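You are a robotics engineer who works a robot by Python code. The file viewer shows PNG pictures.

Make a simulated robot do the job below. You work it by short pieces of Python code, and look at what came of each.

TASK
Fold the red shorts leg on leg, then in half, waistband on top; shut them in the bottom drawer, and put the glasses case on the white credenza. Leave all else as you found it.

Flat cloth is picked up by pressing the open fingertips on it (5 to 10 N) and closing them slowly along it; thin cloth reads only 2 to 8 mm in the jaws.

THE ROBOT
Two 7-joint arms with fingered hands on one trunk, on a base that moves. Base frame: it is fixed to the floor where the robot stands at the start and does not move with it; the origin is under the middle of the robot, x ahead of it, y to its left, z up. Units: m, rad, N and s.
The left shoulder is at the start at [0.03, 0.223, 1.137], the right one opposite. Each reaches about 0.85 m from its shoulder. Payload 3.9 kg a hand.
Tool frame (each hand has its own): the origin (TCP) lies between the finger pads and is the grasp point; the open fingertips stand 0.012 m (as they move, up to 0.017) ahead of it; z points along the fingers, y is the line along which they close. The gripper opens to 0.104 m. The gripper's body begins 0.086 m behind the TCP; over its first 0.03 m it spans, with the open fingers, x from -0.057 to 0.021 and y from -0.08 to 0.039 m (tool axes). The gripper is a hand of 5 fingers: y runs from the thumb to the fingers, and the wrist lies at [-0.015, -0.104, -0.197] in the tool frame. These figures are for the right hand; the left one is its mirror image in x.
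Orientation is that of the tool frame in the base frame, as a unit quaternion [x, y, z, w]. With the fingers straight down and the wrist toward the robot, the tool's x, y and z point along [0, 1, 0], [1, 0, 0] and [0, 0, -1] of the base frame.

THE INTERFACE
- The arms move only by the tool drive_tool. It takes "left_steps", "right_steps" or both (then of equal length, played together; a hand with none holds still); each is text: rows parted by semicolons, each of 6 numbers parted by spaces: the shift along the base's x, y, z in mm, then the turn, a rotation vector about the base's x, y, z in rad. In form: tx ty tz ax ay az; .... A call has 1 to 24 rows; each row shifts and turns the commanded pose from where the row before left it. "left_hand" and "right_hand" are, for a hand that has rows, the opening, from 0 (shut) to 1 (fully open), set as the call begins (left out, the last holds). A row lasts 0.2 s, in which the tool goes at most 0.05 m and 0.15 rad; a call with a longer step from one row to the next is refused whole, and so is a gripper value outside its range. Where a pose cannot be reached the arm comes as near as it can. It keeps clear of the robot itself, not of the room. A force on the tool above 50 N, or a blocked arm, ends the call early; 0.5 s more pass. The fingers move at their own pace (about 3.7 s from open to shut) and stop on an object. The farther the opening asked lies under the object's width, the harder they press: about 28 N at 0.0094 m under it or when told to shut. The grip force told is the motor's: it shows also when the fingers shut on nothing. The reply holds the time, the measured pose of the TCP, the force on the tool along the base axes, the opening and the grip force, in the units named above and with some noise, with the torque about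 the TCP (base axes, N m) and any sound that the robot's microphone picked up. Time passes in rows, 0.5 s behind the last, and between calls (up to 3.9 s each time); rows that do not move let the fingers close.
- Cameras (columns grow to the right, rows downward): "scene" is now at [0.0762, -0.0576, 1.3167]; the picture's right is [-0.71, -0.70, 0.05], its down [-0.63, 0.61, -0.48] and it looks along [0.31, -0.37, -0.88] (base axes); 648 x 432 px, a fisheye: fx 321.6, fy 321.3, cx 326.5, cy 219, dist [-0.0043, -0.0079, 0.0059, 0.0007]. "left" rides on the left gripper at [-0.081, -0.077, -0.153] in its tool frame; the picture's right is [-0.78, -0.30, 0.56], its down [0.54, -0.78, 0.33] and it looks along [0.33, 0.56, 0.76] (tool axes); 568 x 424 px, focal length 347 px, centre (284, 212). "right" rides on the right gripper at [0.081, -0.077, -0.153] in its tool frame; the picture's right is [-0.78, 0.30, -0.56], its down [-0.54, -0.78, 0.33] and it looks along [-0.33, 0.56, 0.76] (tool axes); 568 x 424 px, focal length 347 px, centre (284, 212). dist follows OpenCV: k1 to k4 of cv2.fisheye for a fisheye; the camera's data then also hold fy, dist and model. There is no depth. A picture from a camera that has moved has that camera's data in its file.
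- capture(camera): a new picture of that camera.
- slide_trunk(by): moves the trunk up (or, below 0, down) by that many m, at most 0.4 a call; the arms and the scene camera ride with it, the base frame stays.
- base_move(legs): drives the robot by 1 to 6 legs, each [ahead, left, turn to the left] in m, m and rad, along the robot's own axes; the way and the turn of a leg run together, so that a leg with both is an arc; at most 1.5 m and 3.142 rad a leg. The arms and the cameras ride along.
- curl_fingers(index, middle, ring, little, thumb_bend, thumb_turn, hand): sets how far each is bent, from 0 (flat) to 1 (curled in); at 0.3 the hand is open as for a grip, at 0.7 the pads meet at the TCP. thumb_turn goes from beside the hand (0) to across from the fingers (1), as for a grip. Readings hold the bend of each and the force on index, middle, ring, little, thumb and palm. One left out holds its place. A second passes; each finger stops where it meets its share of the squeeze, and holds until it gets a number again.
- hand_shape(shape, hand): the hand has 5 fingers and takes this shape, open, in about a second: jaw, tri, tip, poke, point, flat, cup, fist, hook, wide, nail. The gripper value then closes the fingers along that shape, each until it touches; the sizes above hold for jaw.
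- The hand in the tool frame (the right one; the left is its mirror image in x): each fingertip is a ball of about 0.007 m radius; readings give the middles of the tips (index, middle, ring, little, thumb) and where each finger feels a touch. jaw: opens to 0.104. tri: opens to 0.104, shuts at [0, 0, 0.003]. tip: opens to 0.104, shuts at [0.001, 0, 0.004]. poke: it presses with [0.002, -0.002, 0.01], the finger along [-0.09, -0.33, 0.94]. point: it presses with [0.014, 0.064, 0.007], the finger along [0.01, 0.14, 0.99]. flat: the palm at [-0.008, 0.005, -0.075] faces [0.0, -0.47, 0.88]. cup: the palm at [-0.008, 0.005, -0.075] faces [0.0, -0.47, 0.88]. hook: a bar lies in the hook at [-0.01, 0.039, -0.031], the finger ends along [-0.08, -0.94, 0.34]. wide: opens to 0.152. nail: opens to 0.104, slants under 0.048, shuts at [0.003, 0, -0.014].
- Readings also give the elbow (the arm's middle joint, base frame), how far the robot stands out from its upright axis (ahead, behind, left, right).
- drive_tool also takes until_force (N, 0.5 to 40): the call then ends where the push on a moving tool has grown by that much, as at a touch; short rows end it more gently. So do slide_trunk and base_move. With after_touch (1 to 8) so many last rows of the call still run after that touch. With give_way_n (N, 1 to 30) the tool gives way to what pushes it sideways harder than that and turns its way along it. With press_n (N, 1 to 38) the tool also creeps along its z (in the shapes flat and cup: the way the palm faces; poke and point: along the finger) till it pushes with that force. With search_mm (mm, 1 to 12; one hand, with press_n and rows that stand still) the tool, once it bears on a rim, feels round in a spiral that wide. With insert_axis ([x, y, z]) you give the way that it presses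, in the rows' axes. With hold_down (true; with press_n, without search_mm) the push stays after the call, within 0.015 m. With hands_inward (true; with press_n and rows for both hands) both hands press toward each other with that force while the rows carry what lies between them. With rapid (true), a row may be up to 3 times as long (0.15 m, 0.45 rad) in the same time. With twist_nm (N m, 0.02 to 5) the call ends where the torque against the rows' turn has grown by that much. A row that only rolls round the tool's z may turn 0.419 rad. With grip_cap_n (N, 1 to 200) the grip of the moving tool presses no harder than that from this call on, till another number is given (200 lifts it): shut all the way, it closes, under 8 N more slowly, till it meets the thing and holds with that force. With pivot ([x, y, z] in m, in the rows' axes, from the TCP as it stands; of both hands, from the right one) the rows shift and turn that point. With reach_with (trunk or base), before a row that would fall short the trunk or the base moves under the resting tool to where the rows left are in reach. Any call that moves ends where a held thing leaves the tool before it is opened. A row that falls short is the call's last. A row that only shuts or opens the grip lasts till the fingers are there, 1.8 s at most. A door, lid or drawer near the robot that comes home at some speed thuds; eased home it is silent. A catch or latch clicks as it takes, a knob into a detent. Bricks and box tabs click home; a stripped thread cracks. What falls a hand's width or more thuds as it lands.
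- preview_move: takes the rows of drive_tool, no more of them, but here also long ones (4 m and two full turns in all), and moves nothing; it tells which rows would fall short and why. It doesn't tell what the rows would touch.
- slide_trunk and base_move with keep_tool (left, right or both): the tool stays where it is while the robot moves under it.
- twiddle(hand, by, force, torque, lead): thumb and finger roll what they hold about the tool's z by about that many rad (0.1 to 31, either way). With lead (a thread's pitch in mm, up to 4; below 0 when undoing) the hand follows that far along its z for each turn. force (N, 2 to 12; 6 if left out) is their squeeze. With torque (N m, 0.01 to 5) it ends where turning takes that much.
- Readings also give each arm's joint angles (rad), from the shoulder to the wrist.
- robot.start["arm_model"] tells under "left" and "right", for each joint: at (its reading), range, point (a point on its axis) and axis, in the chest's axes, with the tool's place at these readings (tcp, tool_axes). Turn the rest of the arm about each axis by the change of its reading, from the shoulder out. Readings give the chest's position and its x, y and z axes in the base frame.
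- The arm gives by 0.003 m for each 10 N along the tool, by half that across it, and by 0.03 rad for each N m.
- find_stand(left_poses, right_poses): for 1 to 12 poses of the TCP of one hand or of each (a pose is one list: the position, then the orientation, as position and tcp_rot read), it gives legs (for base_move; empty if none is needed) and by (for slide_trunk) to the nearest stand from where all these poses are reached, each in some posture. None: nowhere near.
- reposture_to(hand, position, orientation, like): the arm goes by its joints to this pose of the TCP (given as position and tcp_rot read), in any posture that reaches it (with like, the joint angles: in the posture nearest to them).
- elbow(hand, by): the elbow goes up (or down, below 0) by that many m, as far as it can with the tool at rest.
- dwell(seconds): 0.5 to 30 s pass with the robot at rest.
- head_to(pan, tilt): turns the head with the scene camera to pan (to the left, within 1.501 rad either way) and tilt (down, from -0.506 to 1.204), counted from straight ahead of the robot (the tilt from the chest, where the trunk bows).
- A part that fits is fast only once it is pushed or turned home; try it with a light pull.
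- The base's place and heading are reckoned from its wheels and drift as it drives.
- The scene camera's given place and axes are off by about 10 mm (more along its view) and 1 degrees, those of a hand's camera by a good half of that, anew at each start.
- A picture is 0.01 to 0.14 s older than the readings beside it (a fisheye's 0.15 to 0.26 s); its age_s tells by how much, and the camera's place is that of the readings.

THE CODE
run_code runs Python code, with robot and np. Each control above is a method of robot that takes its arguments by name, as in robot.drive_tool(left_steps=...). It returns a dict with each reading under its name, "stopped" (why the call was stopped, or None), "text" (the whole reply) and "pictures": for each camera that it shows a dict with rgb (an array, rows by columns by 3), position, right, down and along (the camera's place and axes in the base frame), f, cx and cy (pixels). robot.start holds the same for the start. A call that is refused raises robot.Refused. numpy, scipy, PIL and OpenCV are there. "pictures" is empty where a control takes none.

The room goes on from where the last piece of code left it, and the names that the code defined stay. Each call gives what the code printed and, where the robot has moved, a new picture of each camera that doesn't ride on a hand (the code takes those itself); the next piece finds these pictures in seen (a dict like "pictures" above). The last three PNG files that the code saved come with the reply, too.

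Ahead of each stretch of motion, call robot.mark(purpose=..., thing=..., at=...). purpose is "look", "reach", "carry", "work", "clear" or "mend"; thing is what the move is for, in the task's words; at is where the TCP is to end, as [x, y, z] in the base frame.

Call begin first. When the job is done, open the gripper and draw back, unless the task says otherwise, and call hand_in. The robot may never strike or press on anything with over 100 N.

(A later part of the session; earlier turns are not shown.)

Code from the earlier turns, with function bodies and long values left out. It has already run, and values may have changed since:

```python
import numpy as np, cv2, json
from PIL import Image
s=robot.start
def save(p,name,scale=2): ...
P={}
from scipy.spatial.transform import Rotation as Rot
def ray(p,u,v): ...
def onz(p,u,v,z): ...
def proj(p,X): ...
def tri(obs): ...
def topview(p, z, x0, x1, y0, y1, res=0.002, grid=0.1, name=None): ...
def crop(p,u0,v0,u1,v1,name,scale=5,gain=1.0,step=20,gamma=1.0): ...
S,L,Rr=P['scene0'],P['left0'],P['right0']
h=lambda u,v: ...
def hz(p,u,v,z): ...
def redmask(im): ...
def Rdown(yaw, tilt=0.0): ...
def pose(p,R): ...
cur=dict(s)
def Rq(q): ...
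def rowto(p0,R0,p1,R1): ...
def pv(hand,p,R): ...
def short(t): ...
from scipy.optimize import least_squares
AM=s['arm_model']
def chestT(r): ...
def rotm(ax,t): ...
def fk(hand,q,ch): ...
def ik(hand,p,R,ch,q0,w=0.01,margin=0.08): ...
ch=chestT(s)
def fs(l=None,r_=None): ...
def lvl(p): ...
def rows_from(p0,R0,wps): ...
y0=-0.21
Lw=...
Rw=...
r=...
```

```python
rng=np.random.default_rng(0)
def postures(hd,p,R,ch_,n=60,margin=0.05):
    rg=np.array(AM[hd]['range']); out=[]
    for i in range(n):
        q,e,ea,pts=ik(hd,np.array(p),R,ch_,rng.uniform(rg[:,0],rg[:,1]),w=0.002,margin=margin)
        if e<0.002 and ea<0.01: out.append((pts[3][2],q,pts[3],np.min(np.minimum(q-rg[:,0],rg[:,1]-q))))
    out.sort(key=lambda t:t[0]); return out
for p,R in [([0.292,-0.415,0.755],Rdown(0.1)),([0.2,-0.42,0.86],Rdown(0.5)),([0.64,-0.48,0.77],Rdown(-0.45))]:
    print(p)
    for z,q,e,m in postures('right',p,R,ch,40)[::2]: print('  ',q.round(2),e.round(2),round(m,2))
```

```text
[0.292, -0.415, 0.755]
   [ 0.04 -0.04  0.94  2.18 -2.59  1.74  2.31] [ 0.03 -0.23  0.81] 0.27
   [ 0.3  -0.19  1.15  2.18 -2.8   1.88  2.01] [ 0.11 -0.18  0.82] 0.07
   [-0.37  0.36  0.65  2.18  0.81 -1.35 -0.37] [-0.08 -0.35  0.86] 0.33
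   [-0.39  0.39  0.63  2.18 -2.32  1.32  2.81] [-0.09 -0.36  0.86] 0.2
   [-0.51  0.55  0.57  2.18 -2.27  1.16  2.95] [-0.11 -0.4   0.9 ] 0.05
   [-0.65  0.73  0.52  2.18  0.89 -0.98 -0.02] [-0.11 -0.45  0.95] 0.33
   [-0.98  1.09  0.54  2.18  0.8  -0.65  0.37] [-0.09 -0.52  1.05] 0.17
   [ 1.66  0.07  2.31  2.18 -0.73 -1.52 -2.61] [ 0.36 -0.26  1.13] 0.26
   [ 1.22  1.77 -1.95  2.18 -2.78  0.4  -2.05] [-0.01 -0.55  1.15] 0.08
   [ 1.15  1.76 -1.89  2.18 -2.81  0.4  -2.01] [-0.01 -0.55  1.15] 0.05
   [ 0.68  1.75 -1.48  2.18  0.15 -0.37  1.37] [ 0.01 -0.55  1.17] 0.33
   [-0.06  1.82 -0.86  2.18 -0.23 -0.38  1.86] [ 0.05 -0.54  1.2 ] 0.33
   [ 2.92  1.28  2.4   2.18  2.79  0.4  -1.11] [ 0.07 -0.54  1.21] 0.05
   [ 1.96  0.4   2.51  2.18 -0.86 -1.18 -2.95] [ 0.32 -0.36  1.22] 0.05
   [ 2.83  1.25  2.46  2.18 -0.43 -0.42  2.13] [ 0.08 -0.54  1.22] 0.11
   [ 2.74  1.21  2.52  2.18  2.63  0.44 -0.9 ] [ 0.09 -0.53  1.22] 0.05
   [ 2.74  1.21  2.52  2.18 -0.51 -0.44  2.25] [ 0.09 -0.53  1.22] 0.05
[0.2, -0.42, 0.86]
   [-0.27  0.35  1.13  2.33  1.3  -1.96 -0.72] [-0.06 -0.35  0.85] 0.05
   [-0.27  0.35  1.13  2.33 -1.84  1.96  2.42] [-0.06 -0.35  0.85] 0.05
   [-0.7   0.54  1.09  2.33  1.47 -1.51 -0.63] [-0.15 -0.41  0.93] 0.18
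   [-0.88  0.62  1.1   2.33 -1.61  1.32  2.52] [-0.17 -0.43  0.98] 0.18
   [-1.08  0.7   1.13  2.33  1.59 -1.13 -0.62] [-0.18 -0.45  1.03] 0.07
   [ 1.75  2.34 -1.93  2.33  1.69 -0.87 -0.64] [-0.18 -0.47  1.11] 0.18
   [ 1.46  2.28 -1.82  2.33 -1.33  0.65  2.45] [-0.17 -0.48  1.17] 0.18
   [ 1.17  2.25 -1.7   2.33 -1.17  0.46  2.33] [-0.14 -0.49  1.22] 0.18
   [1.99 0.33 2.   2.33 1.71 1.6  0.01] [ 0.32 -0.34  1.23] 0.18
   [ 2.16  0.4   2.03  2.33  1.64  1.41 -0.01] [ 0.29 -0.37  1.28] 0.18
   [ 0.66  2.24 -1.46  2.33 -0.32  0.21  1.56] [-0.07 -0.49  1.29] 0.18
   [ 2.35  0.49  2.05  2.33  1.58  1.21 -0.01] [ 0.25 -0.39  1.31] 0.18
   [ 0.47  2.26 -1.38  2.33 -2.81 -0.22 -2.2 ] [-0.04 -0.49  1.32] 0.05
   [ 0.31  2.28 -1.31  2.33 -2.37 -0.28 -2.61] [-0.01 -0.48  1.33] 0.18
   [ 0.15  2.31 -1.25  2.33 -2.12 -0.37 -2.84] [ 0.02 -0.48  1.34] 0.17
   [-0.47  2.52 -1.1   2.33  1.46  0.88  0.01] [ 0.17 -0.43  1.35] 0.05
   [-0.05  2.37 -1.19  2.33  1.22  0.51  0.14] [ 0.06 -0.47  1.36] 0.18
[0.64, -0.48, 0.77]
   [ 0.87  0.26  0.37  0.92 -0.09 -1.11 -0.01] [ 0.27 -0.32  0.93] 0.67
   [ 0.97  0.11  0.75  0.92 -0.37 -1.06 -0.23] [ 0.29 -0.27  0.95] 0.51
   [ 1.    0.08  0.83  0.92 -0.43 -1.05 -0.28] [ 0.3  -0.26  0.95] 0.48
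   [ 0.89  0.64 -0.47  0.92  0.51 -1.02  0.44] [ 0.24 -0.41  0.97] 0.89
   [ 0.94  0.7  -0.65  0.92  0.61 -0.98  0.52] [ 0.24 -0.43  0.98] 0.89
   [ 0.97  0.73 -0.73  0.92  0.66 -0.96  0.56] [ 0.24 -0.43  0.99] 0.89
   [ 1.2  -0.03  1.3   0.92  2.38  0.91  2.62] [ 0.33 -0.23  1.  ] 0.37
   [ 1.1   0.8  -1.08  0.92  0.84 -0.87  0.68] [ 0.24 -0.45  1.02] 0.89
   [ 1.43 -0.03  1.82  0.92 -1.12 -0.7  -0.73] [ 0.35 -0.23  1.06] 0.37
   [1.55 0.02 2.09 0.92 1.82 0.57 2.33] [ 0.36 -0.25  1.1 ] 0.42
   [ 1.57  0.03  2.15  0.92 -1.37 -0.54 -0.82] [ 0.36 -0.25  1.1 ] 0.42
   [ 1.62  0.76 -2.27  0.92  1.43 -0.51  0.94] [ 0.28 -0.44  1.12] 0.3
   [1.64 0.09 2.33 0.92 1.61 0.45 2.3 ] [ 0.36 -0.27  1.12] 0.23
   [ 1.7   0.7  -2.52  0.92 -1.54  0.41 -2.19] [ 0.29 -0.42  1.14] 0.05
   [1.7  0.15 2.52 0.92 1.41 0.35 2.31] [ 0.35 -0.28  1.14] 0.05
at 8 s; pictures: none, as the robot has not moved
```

```python
from scipy.spatial.transform import Slerp
from scipy.interpolate import PchipInterpolator
Lw=[([0.483,-0.035,0.83],Rdown(-0.3)),([0.483,-0.035,0.755],Rdown(-0.3)),([0.37,-0.02,0.82],Rdown(-0.3)),([0.42,-0.03,0.86],Rdown(-0.3)),([0.50,-0.045,0.87],Rdown(-0.3)),([0.56,-0.06,0.82],Rdown(-0.3)),([0.62,-0.07,0.78],Rdown(-0.3))]
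Rw=[([0.292,-0.415,0.83],Rdown(0.1)),([0.292,-0.415,0.755],Rdown(0.1)),([0.20,-0.41,0.86],Rdown(0.55)),([0.31,-0.42,0.95],Rdown(0.3)),([0.42,-0.44,0.98],Rdown(-0.05)),([0.54,-0.46,0.88],Rdown(-0.3)),([0.66,-0.49,0.78],Rdown(-0.45))]
r=robot.preview_move(left_steps=rows_from(cur['left_position'],Rq(cur['left_tcp_rot']),Lw),right_steps=rows_from(cur['right_position'],Rq(cur['right_tcp_rot']),Rw))
print(r['text'])
print(r.keys())
```

```text
right hand would fall short: row 6, 7 (row 6: joint 2, 7 at its end (1 is at the shoulder); short by 0.068 m and 0.122 rad; another posture of the arm reaches the last pose; with reach_with the robot looks for a place from which the rows are in reach)
left fingertips at the last pose, as now bent (base frame): [[0.673, -0.092, 0.778], [0.679, -0.076, 0.777], [0.685, -0.06, 0.781], [0.687, -0.045, 0.8], [0.563, -0.052, 0.779]]
right fingertips at the last pose, as now bent (base frame): [[0.715, -0.509, 0.778], [0.708, -0.525, 0.777], [0.701, -0.54, 0.781], [0.692, -0.552, 0.801], [0.607, -0.463, 0.779]]
dict_keys(['stopped', 'text', 'right hand would fall short', 'left fingertips at the last pose, as now bent (base frame)', 'right fingertips at the last pose, as now bent (base frame)', 'pictures'])
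at 8 s; pictures: scene
```

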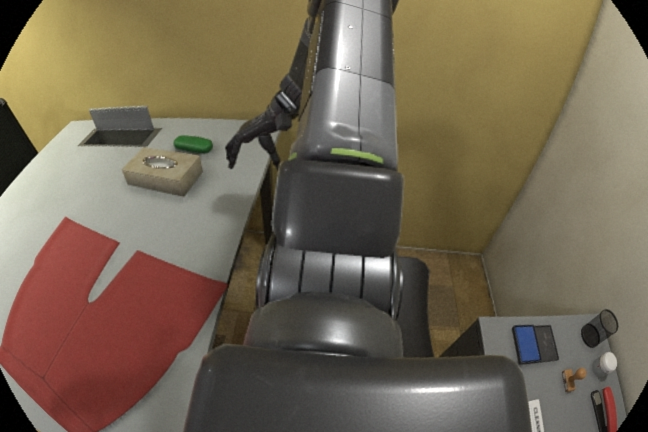

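```python
def densify(p0,R0,wps,step=0.03,astep=0.1):
    out=[]
    for p,R in wps:
        p=np.array(p,float); w=Rot.from_matrix(R@R0.T).as_rotvec()
        n=max(1,int(np.ceil(max(np.linalg.norm(p-p0)/step,np.linalg.norm(w)/astep))))
        for k in range(1,n+1):
            out.append((p0+(p-p0)*k/n,Rot.from_rotvec(w*k/n).as_matrix()@R0,k==n))
        p0,R0=p,R
    return out
def sim(hd,q,W,ch_,verbose=True):
    p0,R0,_=fk(hd,q,ch_); worst=0; lowest=9
    for p,R,last in densify(p0,R0,W):
        q,e,ea,pts=ik(hd,p,R,ch_,q,margin=0.03); worst=max(worst,e+0.1*ea); lowest=min(lowest,pts[3][2])
        if last and verbose: print('   ',p.round(3),q.round(2),round(e,3),round(ea,3),'elbow',pts[3].round(2))
    return q,worst,lowest
for q0 in ([-0.39,0.39,0.63,2.18,0.81,-1.35,-0.37],[-0.65,0.73,0.52,2.18,0.89,-0.98,-0.02],[-0.98,1.09,0.54,2.18,0.8,-0.65,0.37],[1.5,1.78,-2.2,2.18,0.5,-0.45,0.95]):
    print(q0); print(sim('right',np.array(q0),Rw,ch)[1:])
```

```text
[-0.39, 0.39, 0.63, 2.18, 0.81, -1.35, -0.37]
    [ 0.292 -0.415  0.83 ] [-0.32  0.49  0.74  2.31  0.92 -1.53 -0.2 ] 0.0 0.0 elbow [-0.06 -0.39  0.87]
    [ 0.292 -0.415  0.755] [-0.38  0.37  0.64  2.18  0.82 -1.33 -0.35] 0.0 0.0 elbow [-0.09 -0.35  0.86]
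    [ 0.2  -0.41  0.86] [-0.59  0.5   1.07  2.35  1.45 -1.62 -0.66] 0.0 0.0 elbow [-0.13 -0.4   0.91]
    [ 0.31 -0.42  0.95] [-0.33  0.95  0.89  2.26  1.37 -1.58 -0.07] 0.0 0.0 elbow [-0.03 -0.5   0.97]
    [ 0.42 -0.44  0.98] [-0.16  1.44  0.46  2.03  1.27 -1.26  0.47] 0.0 0.0 elbow [ 0.04 -0.55  1.1 ]
    [ 0.54 -0.46  0.88] [-0.88  2.08  0.49  1.61  1.23 -0.61  1.06] 0.0 0.0 elbow [ 0.18 -0.51  1.22]
    [ 0.66 -0.49  0.78] [-1.12  2.54  0.12  1.22  1.33 -0.17  1.54] 0.058 0.078 elbow [ 0.29 -0.41  1.22]
(np.float64(0.06565398120167693), np.float64(0.8585368035540752))
[-0.65, 0.73, 0.52, 2.18, 0.89, -0.98, -0.02]
    [ 0.292 -0.415  0.83 ] [-0.68  0.81  0.73  2.31  1.02 -1.16  0.06] 0.0 0.0 elbow [-0.11 -0.47  0.97]
    [ 0.292 -0.415  0.755] [-0.65  0.73  0.52  2.18  0.89 -0.99 -0.03] 0.0 0.0 elbow [-0.11 -0.45  0.95]
    [ 0.2  -0.41  0.86] [-0.97  0.67  1.1   2.35  1.57 -1.25 -0.64] 0.0 0.0 elbow [-0.18 -0.44  1.  ]
    [ 0.31 -0.42  0.95] [-0.83  1.11  1.16  2.26  1.49 -1.26 -0.02] 0.0 0.0 elbow [-0.07 -0.52  1.05]
    [ 0.42 -0.44  0.98] [-0.83  1.51  1.06  2.03  1.31 -1.16  0.5 ] 0.0 0.0 elbow [ 0.03 -0.55  1.13]
    [ 0.54 -0.46  0.88] [-1.12  1.95  0.88  1.61  1.15 -0.77  0.95] 0.0 0.0 elbow [ 0.16 -0.52  1.17]
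    [ 0.66 -0.49  0.78] [-1.12  2.54  0.12  1.22  1.33 -0.17  1.54] 0.058 0.078 elbow [ 0.29 -0.41  1.22]
(np.float64(0.06565398696697627), np.float64(0.9460522254013248))
[-0.98, 1.09, 0.54, 2.18, 0.8, -0.65, 0.37]
    [ 0.292 -0.415  0.83 ] [-1.07  1.05  0.87  2.31  1.03 -0.85  0.28] 0.0 0.0 elbow [-0.1  -0.51  1.06]
    [ 0.292 -0.415  0.755] [-0.96  1.06  0.53  2.18  0.82 -0.67  0.34] 0.0 0.0 elbow [-0.09 -0.51  1.04]
    [ 0.2  -0.41  0.86] [-1.12  0.73  1.13  2.35  1.61 -1.1  -0.64] 0.0 0.0 elbow [-0.18 -0.45  1.04]
    [ 0.31 -0.42  0.95] [-1.02  1.14  1.28  2.26  1.53 -1.17 -0.02] 0.0 0.0 elbow [-0.07 -0.53  1.08]
    [ 0.42 -0.44  0.98] [-1.02  1.51  1.24  2.03  1.32 -1.15  0.51] 0.0 0.0 elbow [ 0.03 -0.55  1.13]
    [ 0.54 -0.46  0.88] [-1.12  1.95  0.88  1.61  1.15 -0.77  0.95] 0.0 0.0 elbow [ 0.16 -0.52  1.17]
    [ 0.66 -0.49  0.78] [-1.12  2.54  0.12  1.22  1.33 -0.17  1.54] 0.058 0.078 elbow [ 0.29 -0.41  1.22]
(np.float64(0.06565397799187608), np.float64(1.0424777828223826))
[1.5, 1.78, -2.2, 2.18, 0.5, -0.45, 0.95]
    [ 0.292 -0.415  0.83 ] [ 1.4   1.94 -1.84  2.31  0.92 -0.56  0.58] 0.0 0.0 elbow [-0.07 -0.54  1.16]
    [ 0.292 -0.415  0.755] [ 1.53  1.8  -2.21  2.18  0.49 -0.44  0.91] 0.0 0.0 elbow [-0.03 -0.55  1.13]
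    [ 0.2  -0.41  0.86] [ 0.22  2.3  -1.26  2.35  0.87  0.32  0.41] 0.0 0.0 elbow [ 0.01 -0.48  1.34]
    [ 0.31 -0.42  0.95] [ 0.05  2.54 -0.8   2.26  0.89  0.28  1.04] 0.0 0.0 elbow [ 0.05 -0.42  1.4 ]
    [ 0.42 -0.44  0.98] [-0.14  2.54 -0.45  2.03 -0.33  0.09  2.78] 0.0 0.001 elbow [ 0.1  -0.42  1.39]
    [ 0.54 -0.46  0.88] [-0.75  2.54 -0.11  1.61  1.24 -0.12  1.53] 0.0 0.0 elbow [ 0.24 -0.41  1.31]
    [ 0.66 -0.49  0.78] [-1.12  2.54  0.12  1.22  1.33 -0.17  1.54] 0.058 0.078 elbow [ 0.29 -0.41  1.22]
(np.float64(0.06565397692551568), np.float64(1.1314432819014903))
at 8 s; pictures: none, as the robot has not moved
```

```python
Rw=[([0.292,-0.415,0.755],Rdown(0.1)),([0.19,-0.40,0.86],Rdown(0.25,0.5)),([0.31,-0.42,0.94],Rdown(0.1,0.55)),([0.42,-0.44,0.98],Rdown(-0.1,0.45)),([0.54,-0.46,0.88],Rdown(-0.3,0.2)),([0.66,-0.49,0.78],Rdown(-0.45))]
qh,e,ea,pts=ik('right',np.array([0.292,-0.415,0.85]),Rdown(0.1),ch,np.array([-0.35,0.55,0.74,2.31,0.92,-1.5,-0.2]))
print(qh,e,pts[3])
print(sim('right',qh,Rw,ch)[1:])
qa=np.array(cur['right_joint angles'])
for t in np.linspace(0,1,11):
    P_,R_,pts=fk('right',qa+(qh-qa)*t,ch); print(round(t,1),P_.round(3),'z',R_[:,2].round(2),'elbow',pts[3].round(2),'wrist',pts[5].round(2))
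```

```text
[-0.3326  0.5582  0.7634  2.3381  0.9711 -1.5521 -0.1356] 4.866948700733028e-07 [-0.0625 -0.4083  0.882 ]
    [ 0.292 -0.415  0.755] [-0.4   0.41  0.63  2.18  0.83 -1.3  -0.32] 0.0 0.0 elbow [-0.09 -0.36  0.87]
    [ 0.19 -0.4   0.86] [-0.72  0.05  1.17  2.34  1.72 -1.21 -1.  ] 0.0 0.0 elbow [-0.2  -0.26  0.9 ]
    [ 0.31 -0.42  0.94] [-0.45  0.39  1.04  2.42  1.29 -1.12 -0.35] 0.0 0.0 elbow [-0.11 -0.36  0.87]
    [ 0.42 -0.44  0.98] [-0.03  0.74  0.64  2.28  0.81 -1.3   0.18] 0.0 0.0 elbow [ 0.02 -0.45  0.9 ]
    [ 0.54 -0.46  0.88] [ 0.42  0.69  0.09  1.76  0.45 -1.31  0.31] 0.0 0.0 elbow [ 0.13 -0.43  0.91]
    [ 0.66 -0.49  0.78] [ 0.96  0.48 -0.14  0.75  0.28 -1.03  0.22] 0.0 0.0 elbow [ 0.27 -0.37  0.97]
(np.float64(5.268872665938727e-06), np.float64(0.8651746746563765))
0.0 [ 0.219 -0.669  0.899] z [ 0. -0. -1.] elbow [ 0.04 -0.5   1.32] wrist [ 0.11 -0.68  1.1 ]
0.1 [ 0.282 -0.614  0.832] z [ 0.04  0.01 -1.  ] elbow [ 0.05 -0.52  1.27] wrist [ 0.17 -0.64  1.02]
0.2 [ 0.334 -0.548  0.787] z [ 0.07  0.03 -1.  ] elbow [ 0.05 -0.54  1.22] wrist [ 0.22 -0.58  0.98]
0.3 [ 0.375 -0.481  0.766] z [ 0.11  0.04 -0.99] elbow [ 0.05 -0.55  1.17] wrist [ 0.26 -0.53  0.95]
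0.4 [ 0.404 -0.424  0.766] z [ 0.13  0.06 -0.99] elbow [ 0.05 -0.55  1.12] wrist [ 0.28 -0.47  0.95]
0.5 [ 0.422 -0.384  0.78 ] z [ 0.15  0.06 -0.99] elbow [ 0.04 -0.54  1.07] wrist [ 0.3  -0.44  0.96]
0.6 [ 0.427 -0.363  0.802] z [ 0.16  0.06 -0.98] elbow [ 0.02 -0.53  1.02] wrist [ 0.3  -0.41  0.98]
0.7 [ 0.418 -0.361  0.825] z [ 0.16  0.05 -0.99] elbow [ 0.   -0.51  0.98] wrist [ 0.29 -0.41  1.  ]
0.8 [ 0.393 -0.374  0.842] z [ 0.13  0.03 -0.99] elbow [-0.02 -0.48  0.94] wrist [ 0.27 -0.41  1.02]
0.9 [ 0.351 -0.395  0.851] z [ 0.08  0.01 -1.  ] elbow [-0.04 -0.45  0.91] wrist [ 0.23 -0.43  1.04]
1.0 [ 0.292 -0.415  0.85 ] z [ 0. -0. -1.] elbow [-0.06 -0.41  0.88] wrist [ 0.19 -0.44  1.05]
at 8 s; pictures: none, as the robot has not moved
```

```python
def upd(r):
    global cur,ch
    if 'left_position' in r or 'right_position' in r:
        cur.update({k:v for k,v in r.items() if k not in('pictures',)})
        if 'chest position' in r: ch=chestT(r)
    return r
def rep(r,hands=('left','right')):
    print('t',r.get('time'),'stopped',r.get('stopped'),{k:v for k,v in r.items() if k not in s and k not in('text',)})
    for hd in hands:
        print(hd,'p',r[hd+'_position'],'q',r[hd+'_tcp_rot'],'F',r[hd+'_force'],'gap',r[hd+'_finger_gap'],'grip',r[hd+'_gripper_force'],'ff',r[hd+'_finger forces'])
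        print('     j',r[hd+'_joint angles'],'elbow',r[hd+'_elbow'])
    print('base',r['robot x, y, heading'],'chest',r['chest position'],'trunk',r['trunk travel left (down, up)'],'out',r['stands out'])
def cap(cam,key=None,name=None,scale=2):
    p=robot.capture(camera=cam)['pictures'][cam]
    if key: P[key]=p
    if name: save(p,name,scale)
    return p
robot.mark(purpose="reach",thing="red shorts, near hem corner",at=[0.292,-0.415,0.86])
upd(robot.head_to(pan=-0.55,tilt=0.9))
cap('scene','e')
qh,e,ea,pts=ik('right',np.array([0.292,-0.415,0.86]),Rdown(0.1),ch,qh)
try:
    r=upd(robot.reposture_to(hand='right',position=[0.292,-0.415,0.86],orientation=pose([0,0,0],Rdown(0.1))[3:],like=[float(x) for x in qh])); rep(r)
    cap('right','r1','r1.png'); cap('scene','s1','s1.png')
except robot.Refused as ex: print('refused',ex)
```

```text
t 14.2 stopped None {}
left p [0.549, 0.0333, 0.8989] q [0.706, 0.708, 0.001, -0.001] F [-0.1, 0.0, -0.1] gap 0.1035 grip 0.1 ff [0.0, 0.0, 0.0, 0.0, 0.0, 0.0]
     j [0.979, 0.176, -0.806, 1.679, 0.314, -1.731, 0.824] elbow [0.295, 0.267, 0.947]
right p [0.2921, -0.4148, 0.8601] q [0.669, 0.743, 0.002, -0.001] F [0.0, -0.3, 0.1] gap 0.1038 grip 0.0 ff [0.0, 0.0, 0.0, 0.0, 0.1, 0.1]
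     j [-0.332, 0.592, 0.778, 2.353, 1.004, -1.566, -0.101] elbow [-0.06, -0.418, 0.888]
base [0.0023, -0.0022, -0.003] chest [-0.0097, -0.0017, 1.1385] trunk [-0.254, 0.137] out [0.62, 0.39, 0.34, 0.5]
at 14 s; pictures: scene, r1.png, s1.png
```

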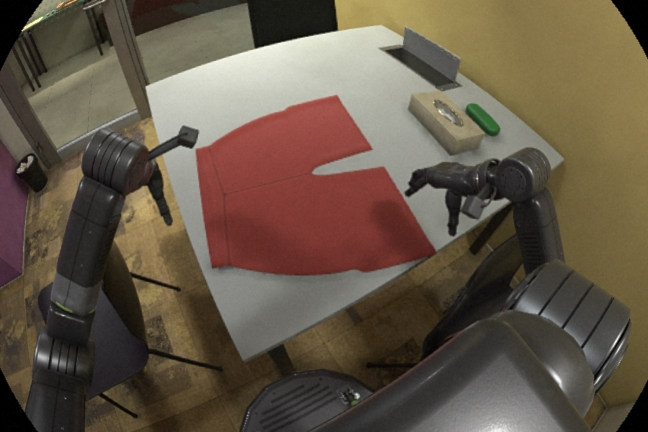

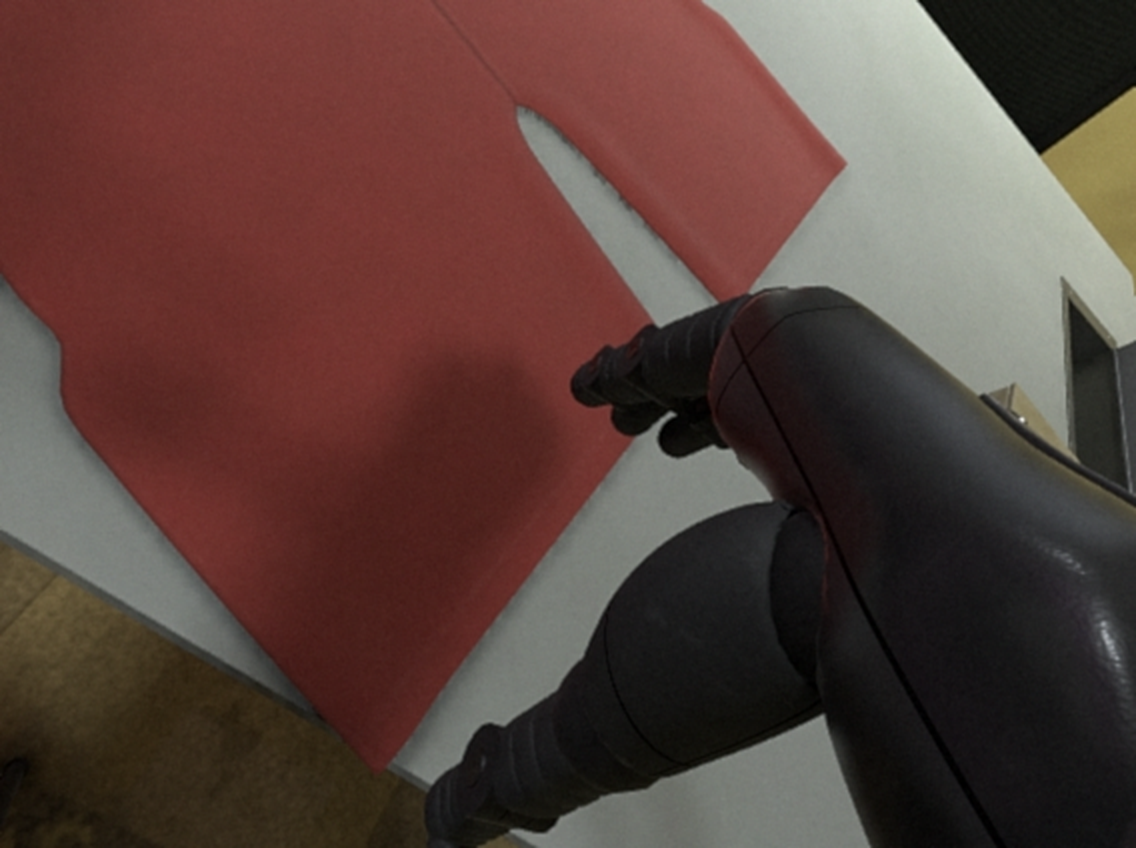

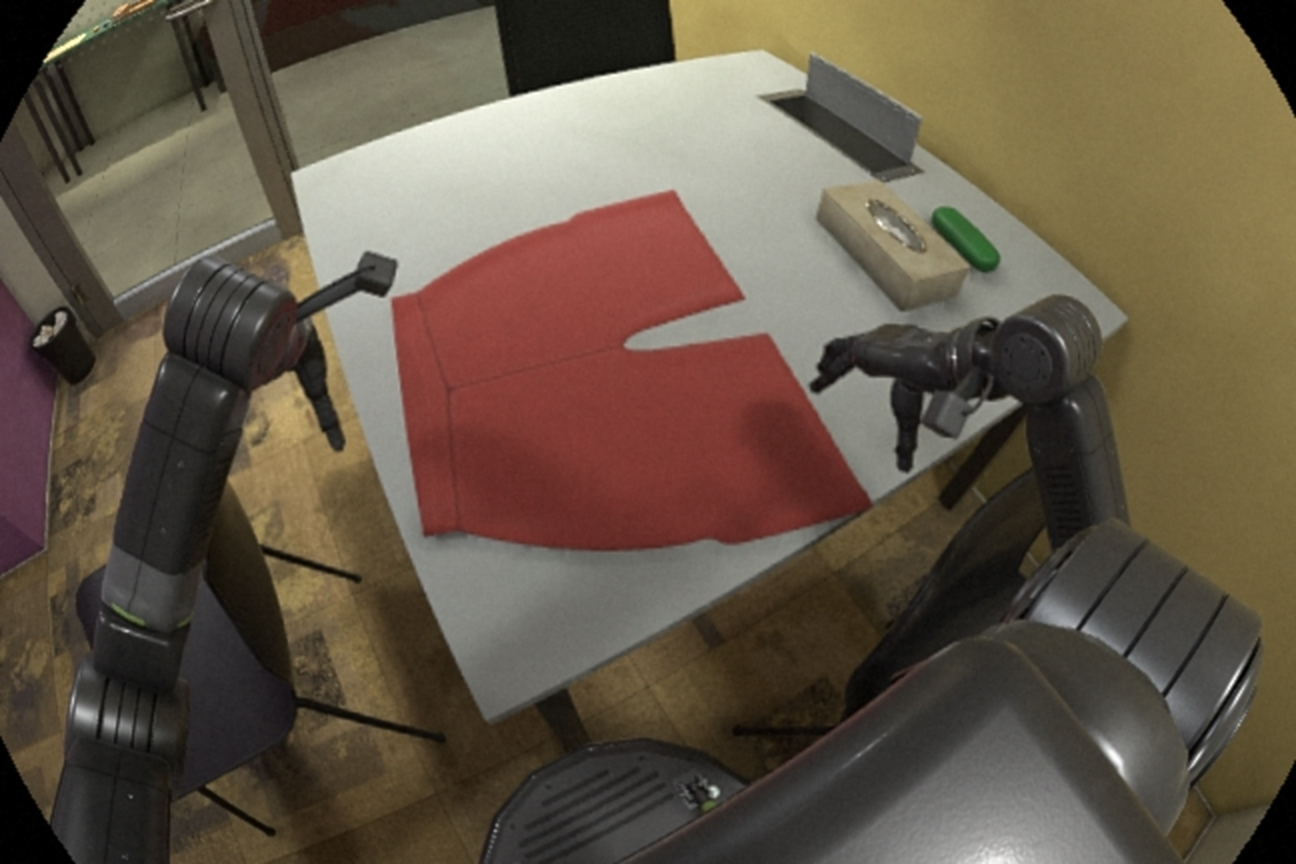

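```python
def tipsw(r,hd): 
    return np.array(r[hd+'_position'])+np.array(r[hd+'_fingertips'])@Rq(r[hd+'_tcp_rot']).T
OBS=[] # cam, pic key, point name, u, v (2x px)
def add(cam,key,dct):
    for n,(u,v) in dct.items(): OBS.append((cam,key,n,*h(u,v)))
add('scene','scene0',dict(NW=(335,511),FW=(259,287),NH=(767,386),NI=(636,240),FI=(604,210),FH=(521,119),CR=(493,278),SE=(331,362),TC=(438,680),TFL=(140,186),BB=(767,193),k_lt0=(228,439),k_rt0=(976,244),k_ri0=(890,188)))
add('scene','s1',dict(NW=(424,535),FW=(392,298),NH=(873,507),NI=(769,333),FI=(745,299),FH=(675,190),CR=(623,345),SE=(450,389),TC=(489,722),TFL=(292,173),BB=(901,309),k_lt0=(337,442),k_rt1=(904,463),k_ri1=(817,385)))
add('scene','a',dict(NW=(697,805),FH=(1051,572),FI=(1080,705),NI=(1087,746),CR=(955,715),SE=(781,688),TFL=(708,411),k_lt0=(675,696),BB=(1216,757)))
add('scene','d',dict(FH=(131,433),FI=(239,485),NI=(275,501),NH=(455,568),CR=(177,604),SE=(89,757),BB=(367,391)))
add('left','left0',dict(NW=(955,821),FW=(704,121),SE=(925,326),k_li0=(537,381)))
add('right','right0',dict(NI=(335,24),BB=(585,300),k_ri0=(590,385)))
add('right','r1',dict(NH=(378,773),FH=(847,164),CR=(518,104)))
KN=dict(k_lt0=tipsw(s,'left')[4],k_li0=tipsw(s,'left')[0],k_rt0=tipsw(s,'right')[4],k_ri0=tipsw(s,'right')[0],k_rt1=tipsw(cur,'right')[4],k_ri1=tipsw(cur,'right')[0])
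CAL={c:np.zeros(6) for c in('scene','left','right')}
def corr(p,x):
    C=np.array([p['right'],p['down'],p['along']]).T
    C2=C@Rot.from_rotvec(x[3:]).as_matrix()
    q=dict(p); q['position']=np.array(p['position'])+C@x[:3]; q['right'],q['down'],q['along']=C2.T; return q
def ba(zt=None):
    names=sorted({o[2] for o in OBS if not o[2].startswith('k_')})
    X0=[onz(P[o[1]],o[3],o[4],0.745)[:2] for n in names for o in [next(o for o in OBS if o[2]==n)]]
    def un(x): return {c:x[6*i:6*i+6] for i,c in enumerate(('scene','left','right'))},x[18],{n:np.r_[x[19+2*i:21+2*i],x[18]+(0 if n[0] in 'TB' else 0.005)] for i,n in enumerate(names)}
    def f(x):
        cal,z,pts=un(x); pts.update(KN); r=[]
        for cam,key,n,u,v in OBS: r+=list((proj(corr(P[key],cal[cam]),pts[n])[0]-[u,v])/(1.5 if n[0]=='k' or n=='CR' else 1.0))
        for c,k in(('scene',1),('left',0.6),('right',0.6)): r+=list(cal[c]/(k*np.array([.007,.007,.012,.012,.012,.012])))
        if zt: r.append((z-zt)/0.001)
        return np.array(r)
    r=least_squares(f,np.r_[np.zeros(18),0.742,np.ravel(X0)],loss='soft_l1',x_scale=0.01)
    cal,z,pts=un(r.x); print('rms',np.sqrt(np.mean(r.fun[:2*len(OBS)]**2)),'z',z); 
    for c in cal: print(c,cal[c])
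    print([(o[1],o[2],r.fun[2*i:2*i+2].round(1).tolist()) for i,o in enumerate(OBS) if np.abs(r.fun[2*i:2*i+2]).max()>1.5])
    return cal,z,pts
CAL,ZT,PT=ba()
for n in PT: print(n,PT[n])
```

```text
rms 0.4487617196975475 z 0.731826096335898
scene [-0.0023 -0.009  -0.0134 -0.0051 -0.0083 -0.0091]
left [-0.0015  0.0017 -0.0037  0.0018  0.001  -0.0011]
right [ 0.0084 -0.0005  0.0052 -0.0011 -0.0145 -0.0012]
[]
BB [ 0.4663 -0.7111  0.7318]
CR [ 0.5888 -0.3169  0.7368]
FH [ 0.8637 -0.5647  0.7368]
FI [ 0.5865 -0.506   0.7368]
FW [ 0.8385 -0.0705  0.7368]
NH [ 0.2442 -0.4417  0.7368]
NI [ 0.5168 -0.4957  0.7368]
NW [0.4574 0.0043 0.7368]
SE [ 0.633  -0.0922  0.7368]
TC [0.246  0.0244 0.7318]
TFL [1.3757 0.0299 0.7318]
at 14 s; pictures: none, as the robot has not moved
```

```python
def cp(key,cam=None):
    p=P[key]
    if cam is None: cam='scene' if p.get('model')=='fisheye' else ('left' if key[0]=='l' else 'right')
    return corr(p,CAL[cam])
def tv(key,z,x0,x1,y0,y1,res=0.001,grid=0.05,marks=(),gamma=1.0):
    im=topview(cp(key),z,x0,x1,y0,y1,res=res,grid=grid)
    if gamma!=1: im=(255*(im/255.)**gamma).astype(np.uint8)
    for m in marks: cv2.circle(im,(int(round((y1-m[1])/res)),int(round((x1-m[0])/res))),max(2,int(0.007/res)),(0,255,0),1)
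    return im
def tips_at(hd,p,R,gap):
    sx=1 if hd=='right' else -1; o=gap/2+0.007
    return np.array(p)+np.array([[0.006*sx,o,0.004],[-0.011*sx,o,0.004],[-0.028*sx,o,0],[0,-o,0.003]])@R.T
pR=np.array([0.297,-0.412,0.75]); RR=Rdown(0.05); pL=np.array([0.492,-0.037,0.75]); RL=Rdown(-0.25)
Image.fromarray(np.hstack([tv('r1',0.737,0.2,0.45,-0.52,-0.25,res=0.0005,marks=tips_at('right',pR,RR,0.052)),tv('left0',0.737,0.4,0.65,-0.2,0.07,res=0.0005,marks=tips_at('left',pL,RL,0.052))])).save('top.png')
```

```text
at 14 s; pictures: top.png
```

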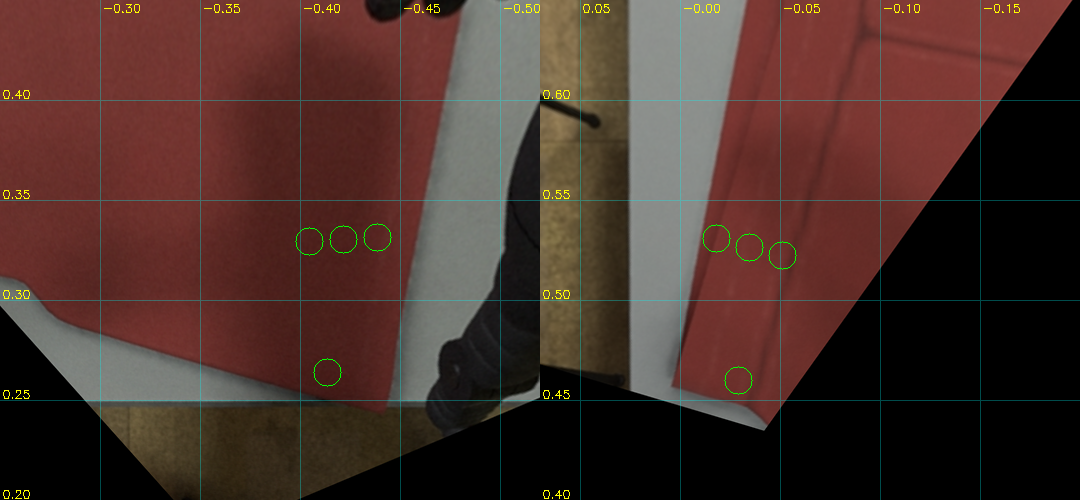

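```python
def now(hd): return np.array(cur[hd+'_position']),Rq(cur[hd+'_tcp_rot'])
def path(hd,wps,n,smooth=True,ease=True,start=None,ts=None):
    p0,R0=start or now(hd)
    ps=np.array([p0]+[np.array(w[0],float) for w in wps]); Rs=[R0]+[w[1] for w in wps]
    if ts is None:
        dd=[max(np.linalg.norm(ps[i+1]-ps[i]),0.33*np.linalg.norm(Rot.from_matrix(Rs[i+1]@Rs[i].T).as_rotvec()),1e-4) for i in range(len(wps))]
        ts=np.r_[0,np.cumsum(dd)]/np.sum(dd)
    ts=np.array(ts,float); ts[-1]=1
    u=np.linspace(0,1,n+1)
    if ease and n>2: u=0.5*u+0.5*(0.5-0.5*np.cos(np.pi*u))
    u=np.clip(u,0,1)
    pp=PchipInterpolator(ts,ps)(u) if smooth and len(wps)>1 else np.array([np.interp(u,ts,ps[:,k]) for k in range(3)]).T
    RR_=Slerp(ts,Rot.from_matrix(np.array(Rs)))(u).as_matrix()
    return pp,RR_
def torows(pp,RR_): return [rowto(pp[i],RR_[i],pp[i+1],RR_[i+1]) for i in range(len(pp)-1)]
def maxstep(pp,RR_): return max(np.linalg.norm(np.diff(pp,axis=0),axis=1)),max(np.linalg.norm(Rot.from_matrix(RR_[i+1]@RR_[i].T).as_rotvec()) for i in range(len(pp)-1))
def plan(left=None,right=None,step=0.04,astep=0.13,n=None,ts=None,**k):
    n=n or 1
    while True:
        out={}; ok=True
        for hd,w in(('left',left),('right',right)):
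            if w:
                pp,RR_=path(hd,w,n,ts=ts,**k); m=maxstep(pp,RR_); ok&=(m[0]<=step and m[1]<=astep); out[hd+'_steps']=torows(pp,RR_)
        if ok: return out,n
        n+=1
def go(left=None,right=None,step=0.04,astep=0.13,n=None,ts=None,preview=False,smooth=True,ease=True,tail=0,quiet=False,**kw):
    out,n=plan(left,right,step,astep,n,ts,smooth=smooth,ease=ease)
    for k in out: out[k]+=['0 0 0 0 0 0']*tail
    n+=tail
    if preview:
        if n>24: out,n=plan(left,right,9,9,24,ts,smooth=smooth,ease=ease)
        t=robot.preview_move(**{k:'; '.join(v) for k,v in out.items()})['text']; print(n,'rows:',[l for l in t.split('\n') if 'fingertips' not in l]); return t
    nc=int(np.ceil(n/24)); per=int(np.ceil(n/nc))
    for i in range(0,n,per):
        r=upd(robot.drive_tool(**{k:'; '.join(v[i:i+per]) for k,v in out.items()},**kw))
        if r['stopped']: break
    if not quiet: rep(r,[hd for hd,w in(('left',left),('right',right)) if w])
    return r
Z=lambda n:'; '.join(['0 0 0 0 0 0']*n)
pL[2]=pR[2]=0.768
robot.mark(purpose="reach",thing="red shorts, near waist and hem corners",at=list(map(float,pR)))
Lw=[([0.505,-0.02,0.83],Rdown(-0.18)),(pL,RL)]; Rw=[(pR,RR)]
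go(Lw,Rw,preview=True)
r=go(Lw,Rw,n=9,left_hand=0.5,right_hand=0.5)
print(r['left_fingertips'],r['right_fingertips'])
cap('left','l2','l2.png'); cap('right','r2','r2.png');
```

```text
5 rows: ['every row is in reach']
t 17.0 stopped None {"left joints allow a turn about the tool's z of": [2.443, -1.222], "right joints allow a turn about the tool's z of": [2.094, -3.665]}
left p [0.4923, -0.036, 0.7685] q [0.791, 0.612, -0.002, 0.0] F [-0.2, 0.0, -0.1] gap 0.0515 grip 0.1 ff [0.1, 0.1, 0.1, 0.0, 0.1, 0.1]
     j [0.829, 0.202, -1.096, 1.646, 0.286, -1.391, 0.874] elbow [0.26, 0.271, 0.908]
right p [0.297, -0.4122, 0.7679] q [0.691, 0.722, -0.001, -0.001] F [-0.2, 0.0, 0.3] gap 0.0515 grip 0.1 ff [0.0, 0.0, 0.1, 0.0, 0.1, 0.1]
     j [-0.391, 0.431, 0.607, 2.229, 0.78, -1.33, -0.202] elbow [-0.086, -0.37, 0.867]
base [0.0023, -0.0022, -0.003] chest [-0.0102, -0.0016, 1.1391] trunk [-0.254, 0.137] out [0.56, 0.39, 0.34, 0.48]
[[-0.0059, 0.033, 0.004], [0.0102, 0.0334, 0.0041], [0.0265, 0.0338, -0.0001], [0.0429, 0.0352, -0.0123], [-0.0001, -0.034, 0.0028]] [[0.0059, 0.031, 0.0038], [-0.0105, 0.0322, 0.004], [-0.028, 0.0338, 0.0004], [-0.0424, 0.035, -0.0115], [-0.0005, -0.0343, 0.0031]]
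at 17 s; pictures: scene, l2.png, r2.png
```

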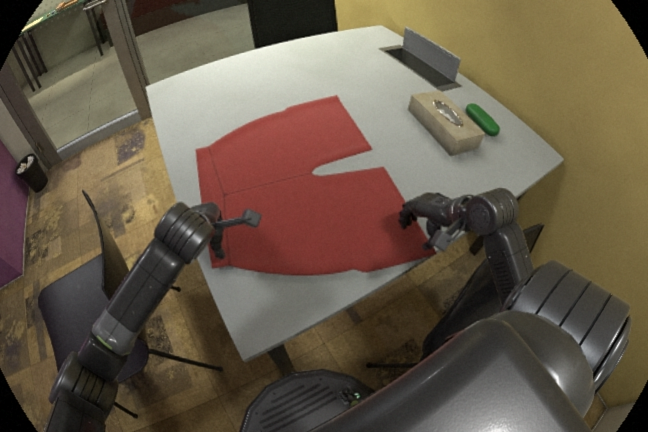

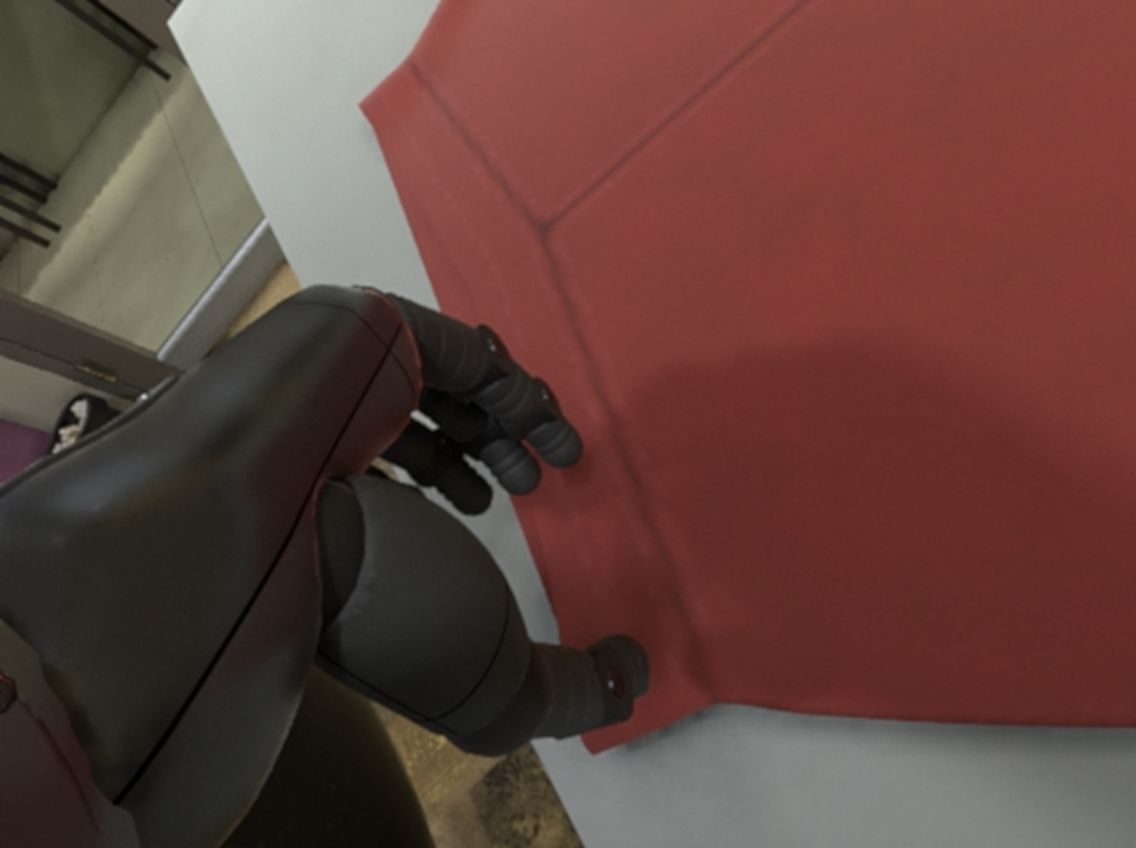

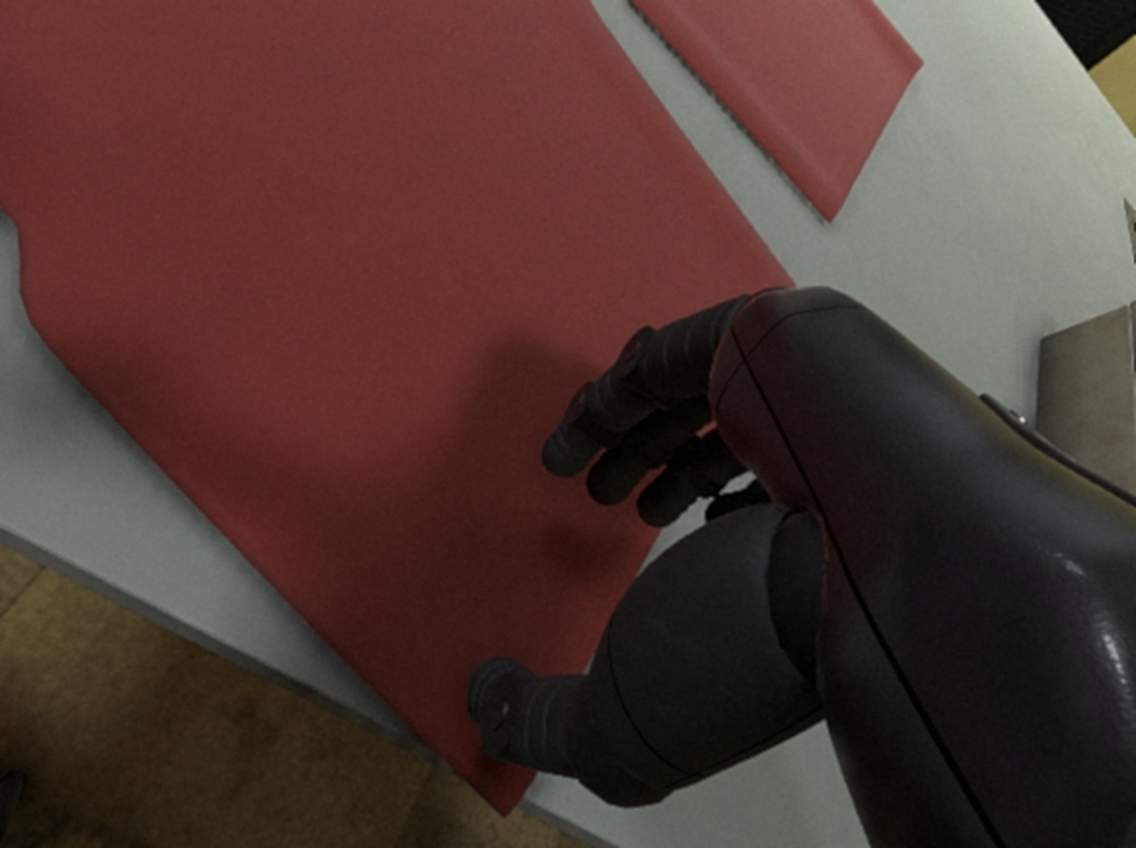

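```python
robot.mark(purpose="reach",thing="red shorts, near waist and hem corners",at=[0.297,-0.412,0.745])
r=upd(robot.drive_tool(left_steps=Z(10),right_steps=Z(10),press_n=7)); rep(r)
print(r['left_fingertips'],r['right_fingertips'])
cap('left','l3','l3.png'); cap('right','r3','r3.png');
```

```text
t 19.6 stopped None {'left_mean force': [-0.02, 0.01, 1.3], 'right_mean force': [-0.05, -0.18, 1.18], "left joints allow a turn about the tool's z of": [2.269, -1.222], "right joints allow a turn about the tool's z of": [1.222, -3.665]}
left p [0.4923, -0.0362, 0.7437] q [0.791, 0.612, 0.0, 0.003] F [0.1, 0.2, 6.7] gap 0.0518 grip 0.1 ff [0.0, 0.1, 0.1, 0.1, 0.1, 0.0]
     j [0.794, 0.199, -1.112, 1.599, 0.246, -1.323, 0.88] elbow [0.252, 0.27, 0.9]
right p [0.2972, -0.4122, 0.7432] q [0.692, 0.722, 0.0, 0.002] F [-0.5, -0.3, 5.7] gap 0.0515 grip 0.0 ff [0.0, 0.1, 0.0, 0.0, 0.1, 0.0]
     j [-0.405, 0.4, 0.574, 2.173, 0.752, -1.25, -0.248] elbow [-0.091, -0.36, 0.864]
base [0.0023, -0.0022, -0.003] chest [-0.0114, -0.0011, 1.1392] trunk [-0.254, 0.137] out [0.56, 0.39, 0.34, 0.48]
[[-0.0059, 0.033, 0.004], [0.0102, 0.0334, 0.0041], [0.0265, 0.0338, -0.0001], [0.0429, 0.0352, -0.0123], [-0.0001, -0.034, 0.0028]] [[0.0059, 0.031, 0.0038], [-0.0109, 0.0317, 0.0036], [-0.028, 0.0338, 0.0004], [-0.0424, 0.035, -0.0115], [-0.0005, -0.0343, 0.0031]]
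at 20 s; pictures: scene, l3.png, r3.png
```

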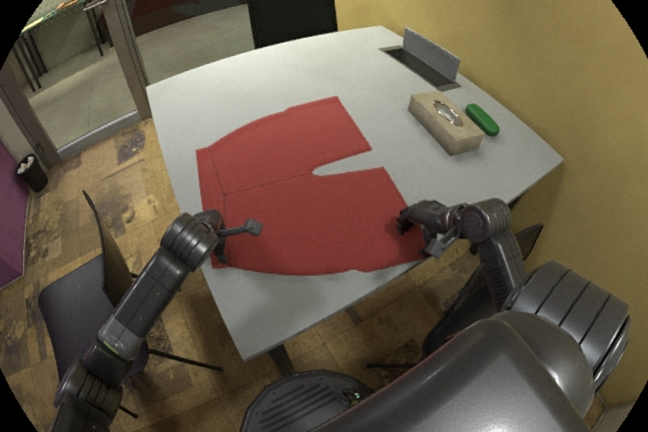

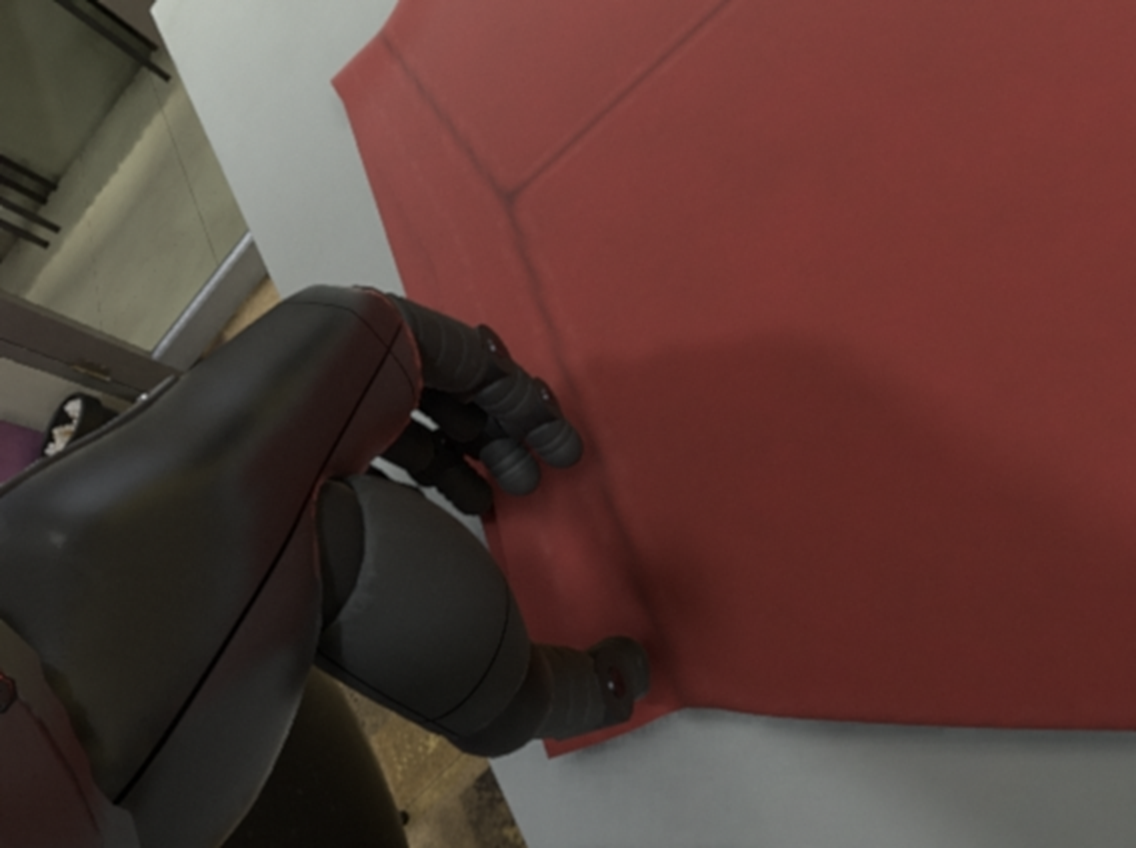

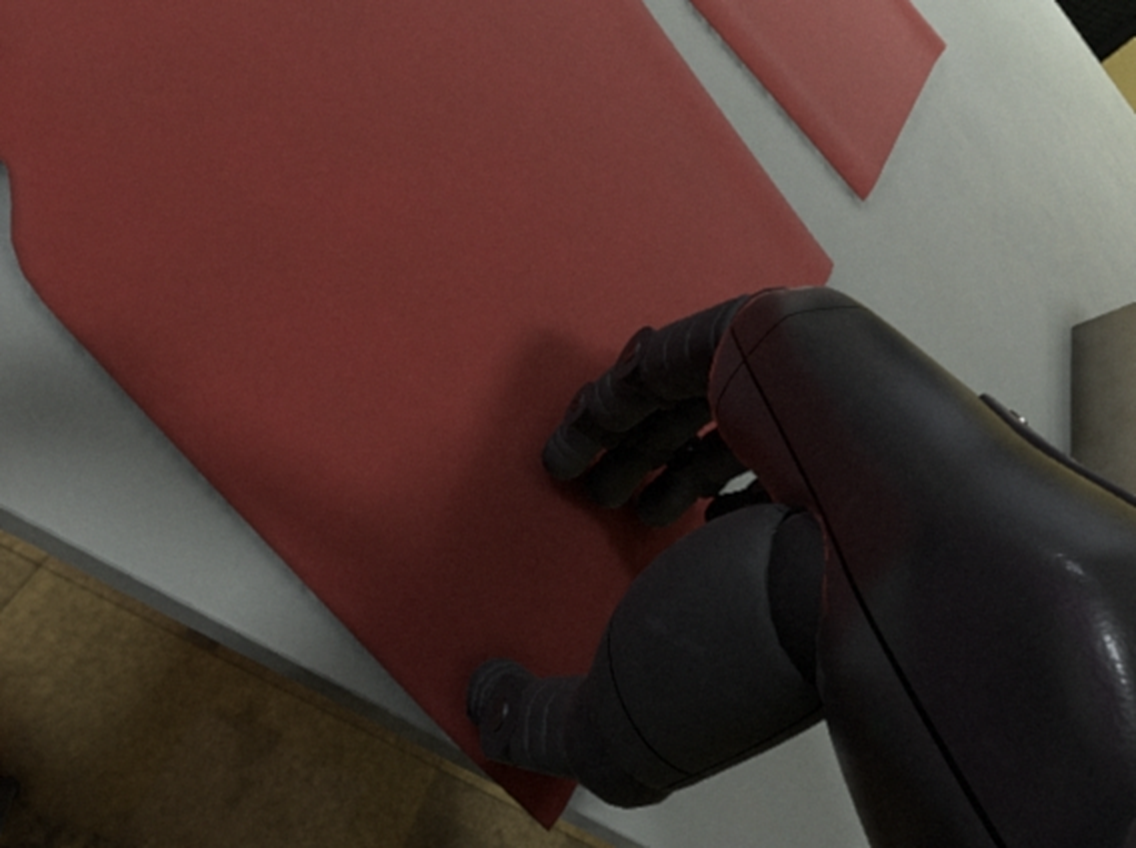

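```python
robot.mark(purpose="work",thing="red shorts, pinch the near corners",at=[0.297,-0.412,0.744])
r=upd(robot.drive_tool(left_steps=Z(12),right_steps=Z(12),press_n=7,left_hand=0,right_hand=0)); rep(r)
print(r['left_fingertips'],r['right_fingertips'])
cap('left','l4','l4.png'); cap('right','r4','r4.png');
```

```text
t 24.7 stopped None {'left_mean force': [-1.67, -0.56, 6.95], 'right_mean force': [1.1, 0.9, 6.97], "left joints allow a turn about the tool's z of": [2.269, -1.222], "right joints allow a turn about the tool's z of": [1.222, -3.665]}
left p [0.4914, -0.0371, 0.7445] q [0.792, 0.611, -0.002, 0.003] F [-0.9, -1.3, 7.0] gap 0.0 grip 27.8 ff [0.0, 0.1, 0.0, 0.0, 0.0, 0.1]
     j [0.796, 0.197, -1.11, 1.6, 0.251, -1.326, 0.878] elbow [0.252, 0.27, 0.9]
right p [0.2974, -0.412, 0.7442] q [0.691, 0.723, 0.0, 0.001] F [0.9, 1.4, 7.6] gap 0.0 grip 27.9 ff [0.0, 0.0, 0.1, 0.0, 0.0, 0.1]
     j [-0.403, 0.403, 0.574, 2.175, 0.756, -1.253, -0.246] elbow [-0.09, -0.361, 0.865]
base [0.0023, -0.0022, -0.003] chest [-0.0115, -0.0008, 1.1392] trunk [-0.254, 0.137] out [0.54, 0.39, 0.34, 0.48]
[[-0.0068, 0.0036, 0.0054], [0.0078, 0.0039, 0.0041], [0.0275, 0.0001, 0.0009], [0.0431, 0.0024, -0.0128], [-0.0017, -0.0135, 0.0045]] [[0.0061, 0.0077, 0.0034], [-0.0097, 0.0086, 0.0048], [-0.0281, 0.0002, 0.0003], [-0.0424, 0.0017, -0.0113], [-0.0002, -0.0059, 0.0026]]
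at 25 s; pictures: scene, l4.png, r4.png
```

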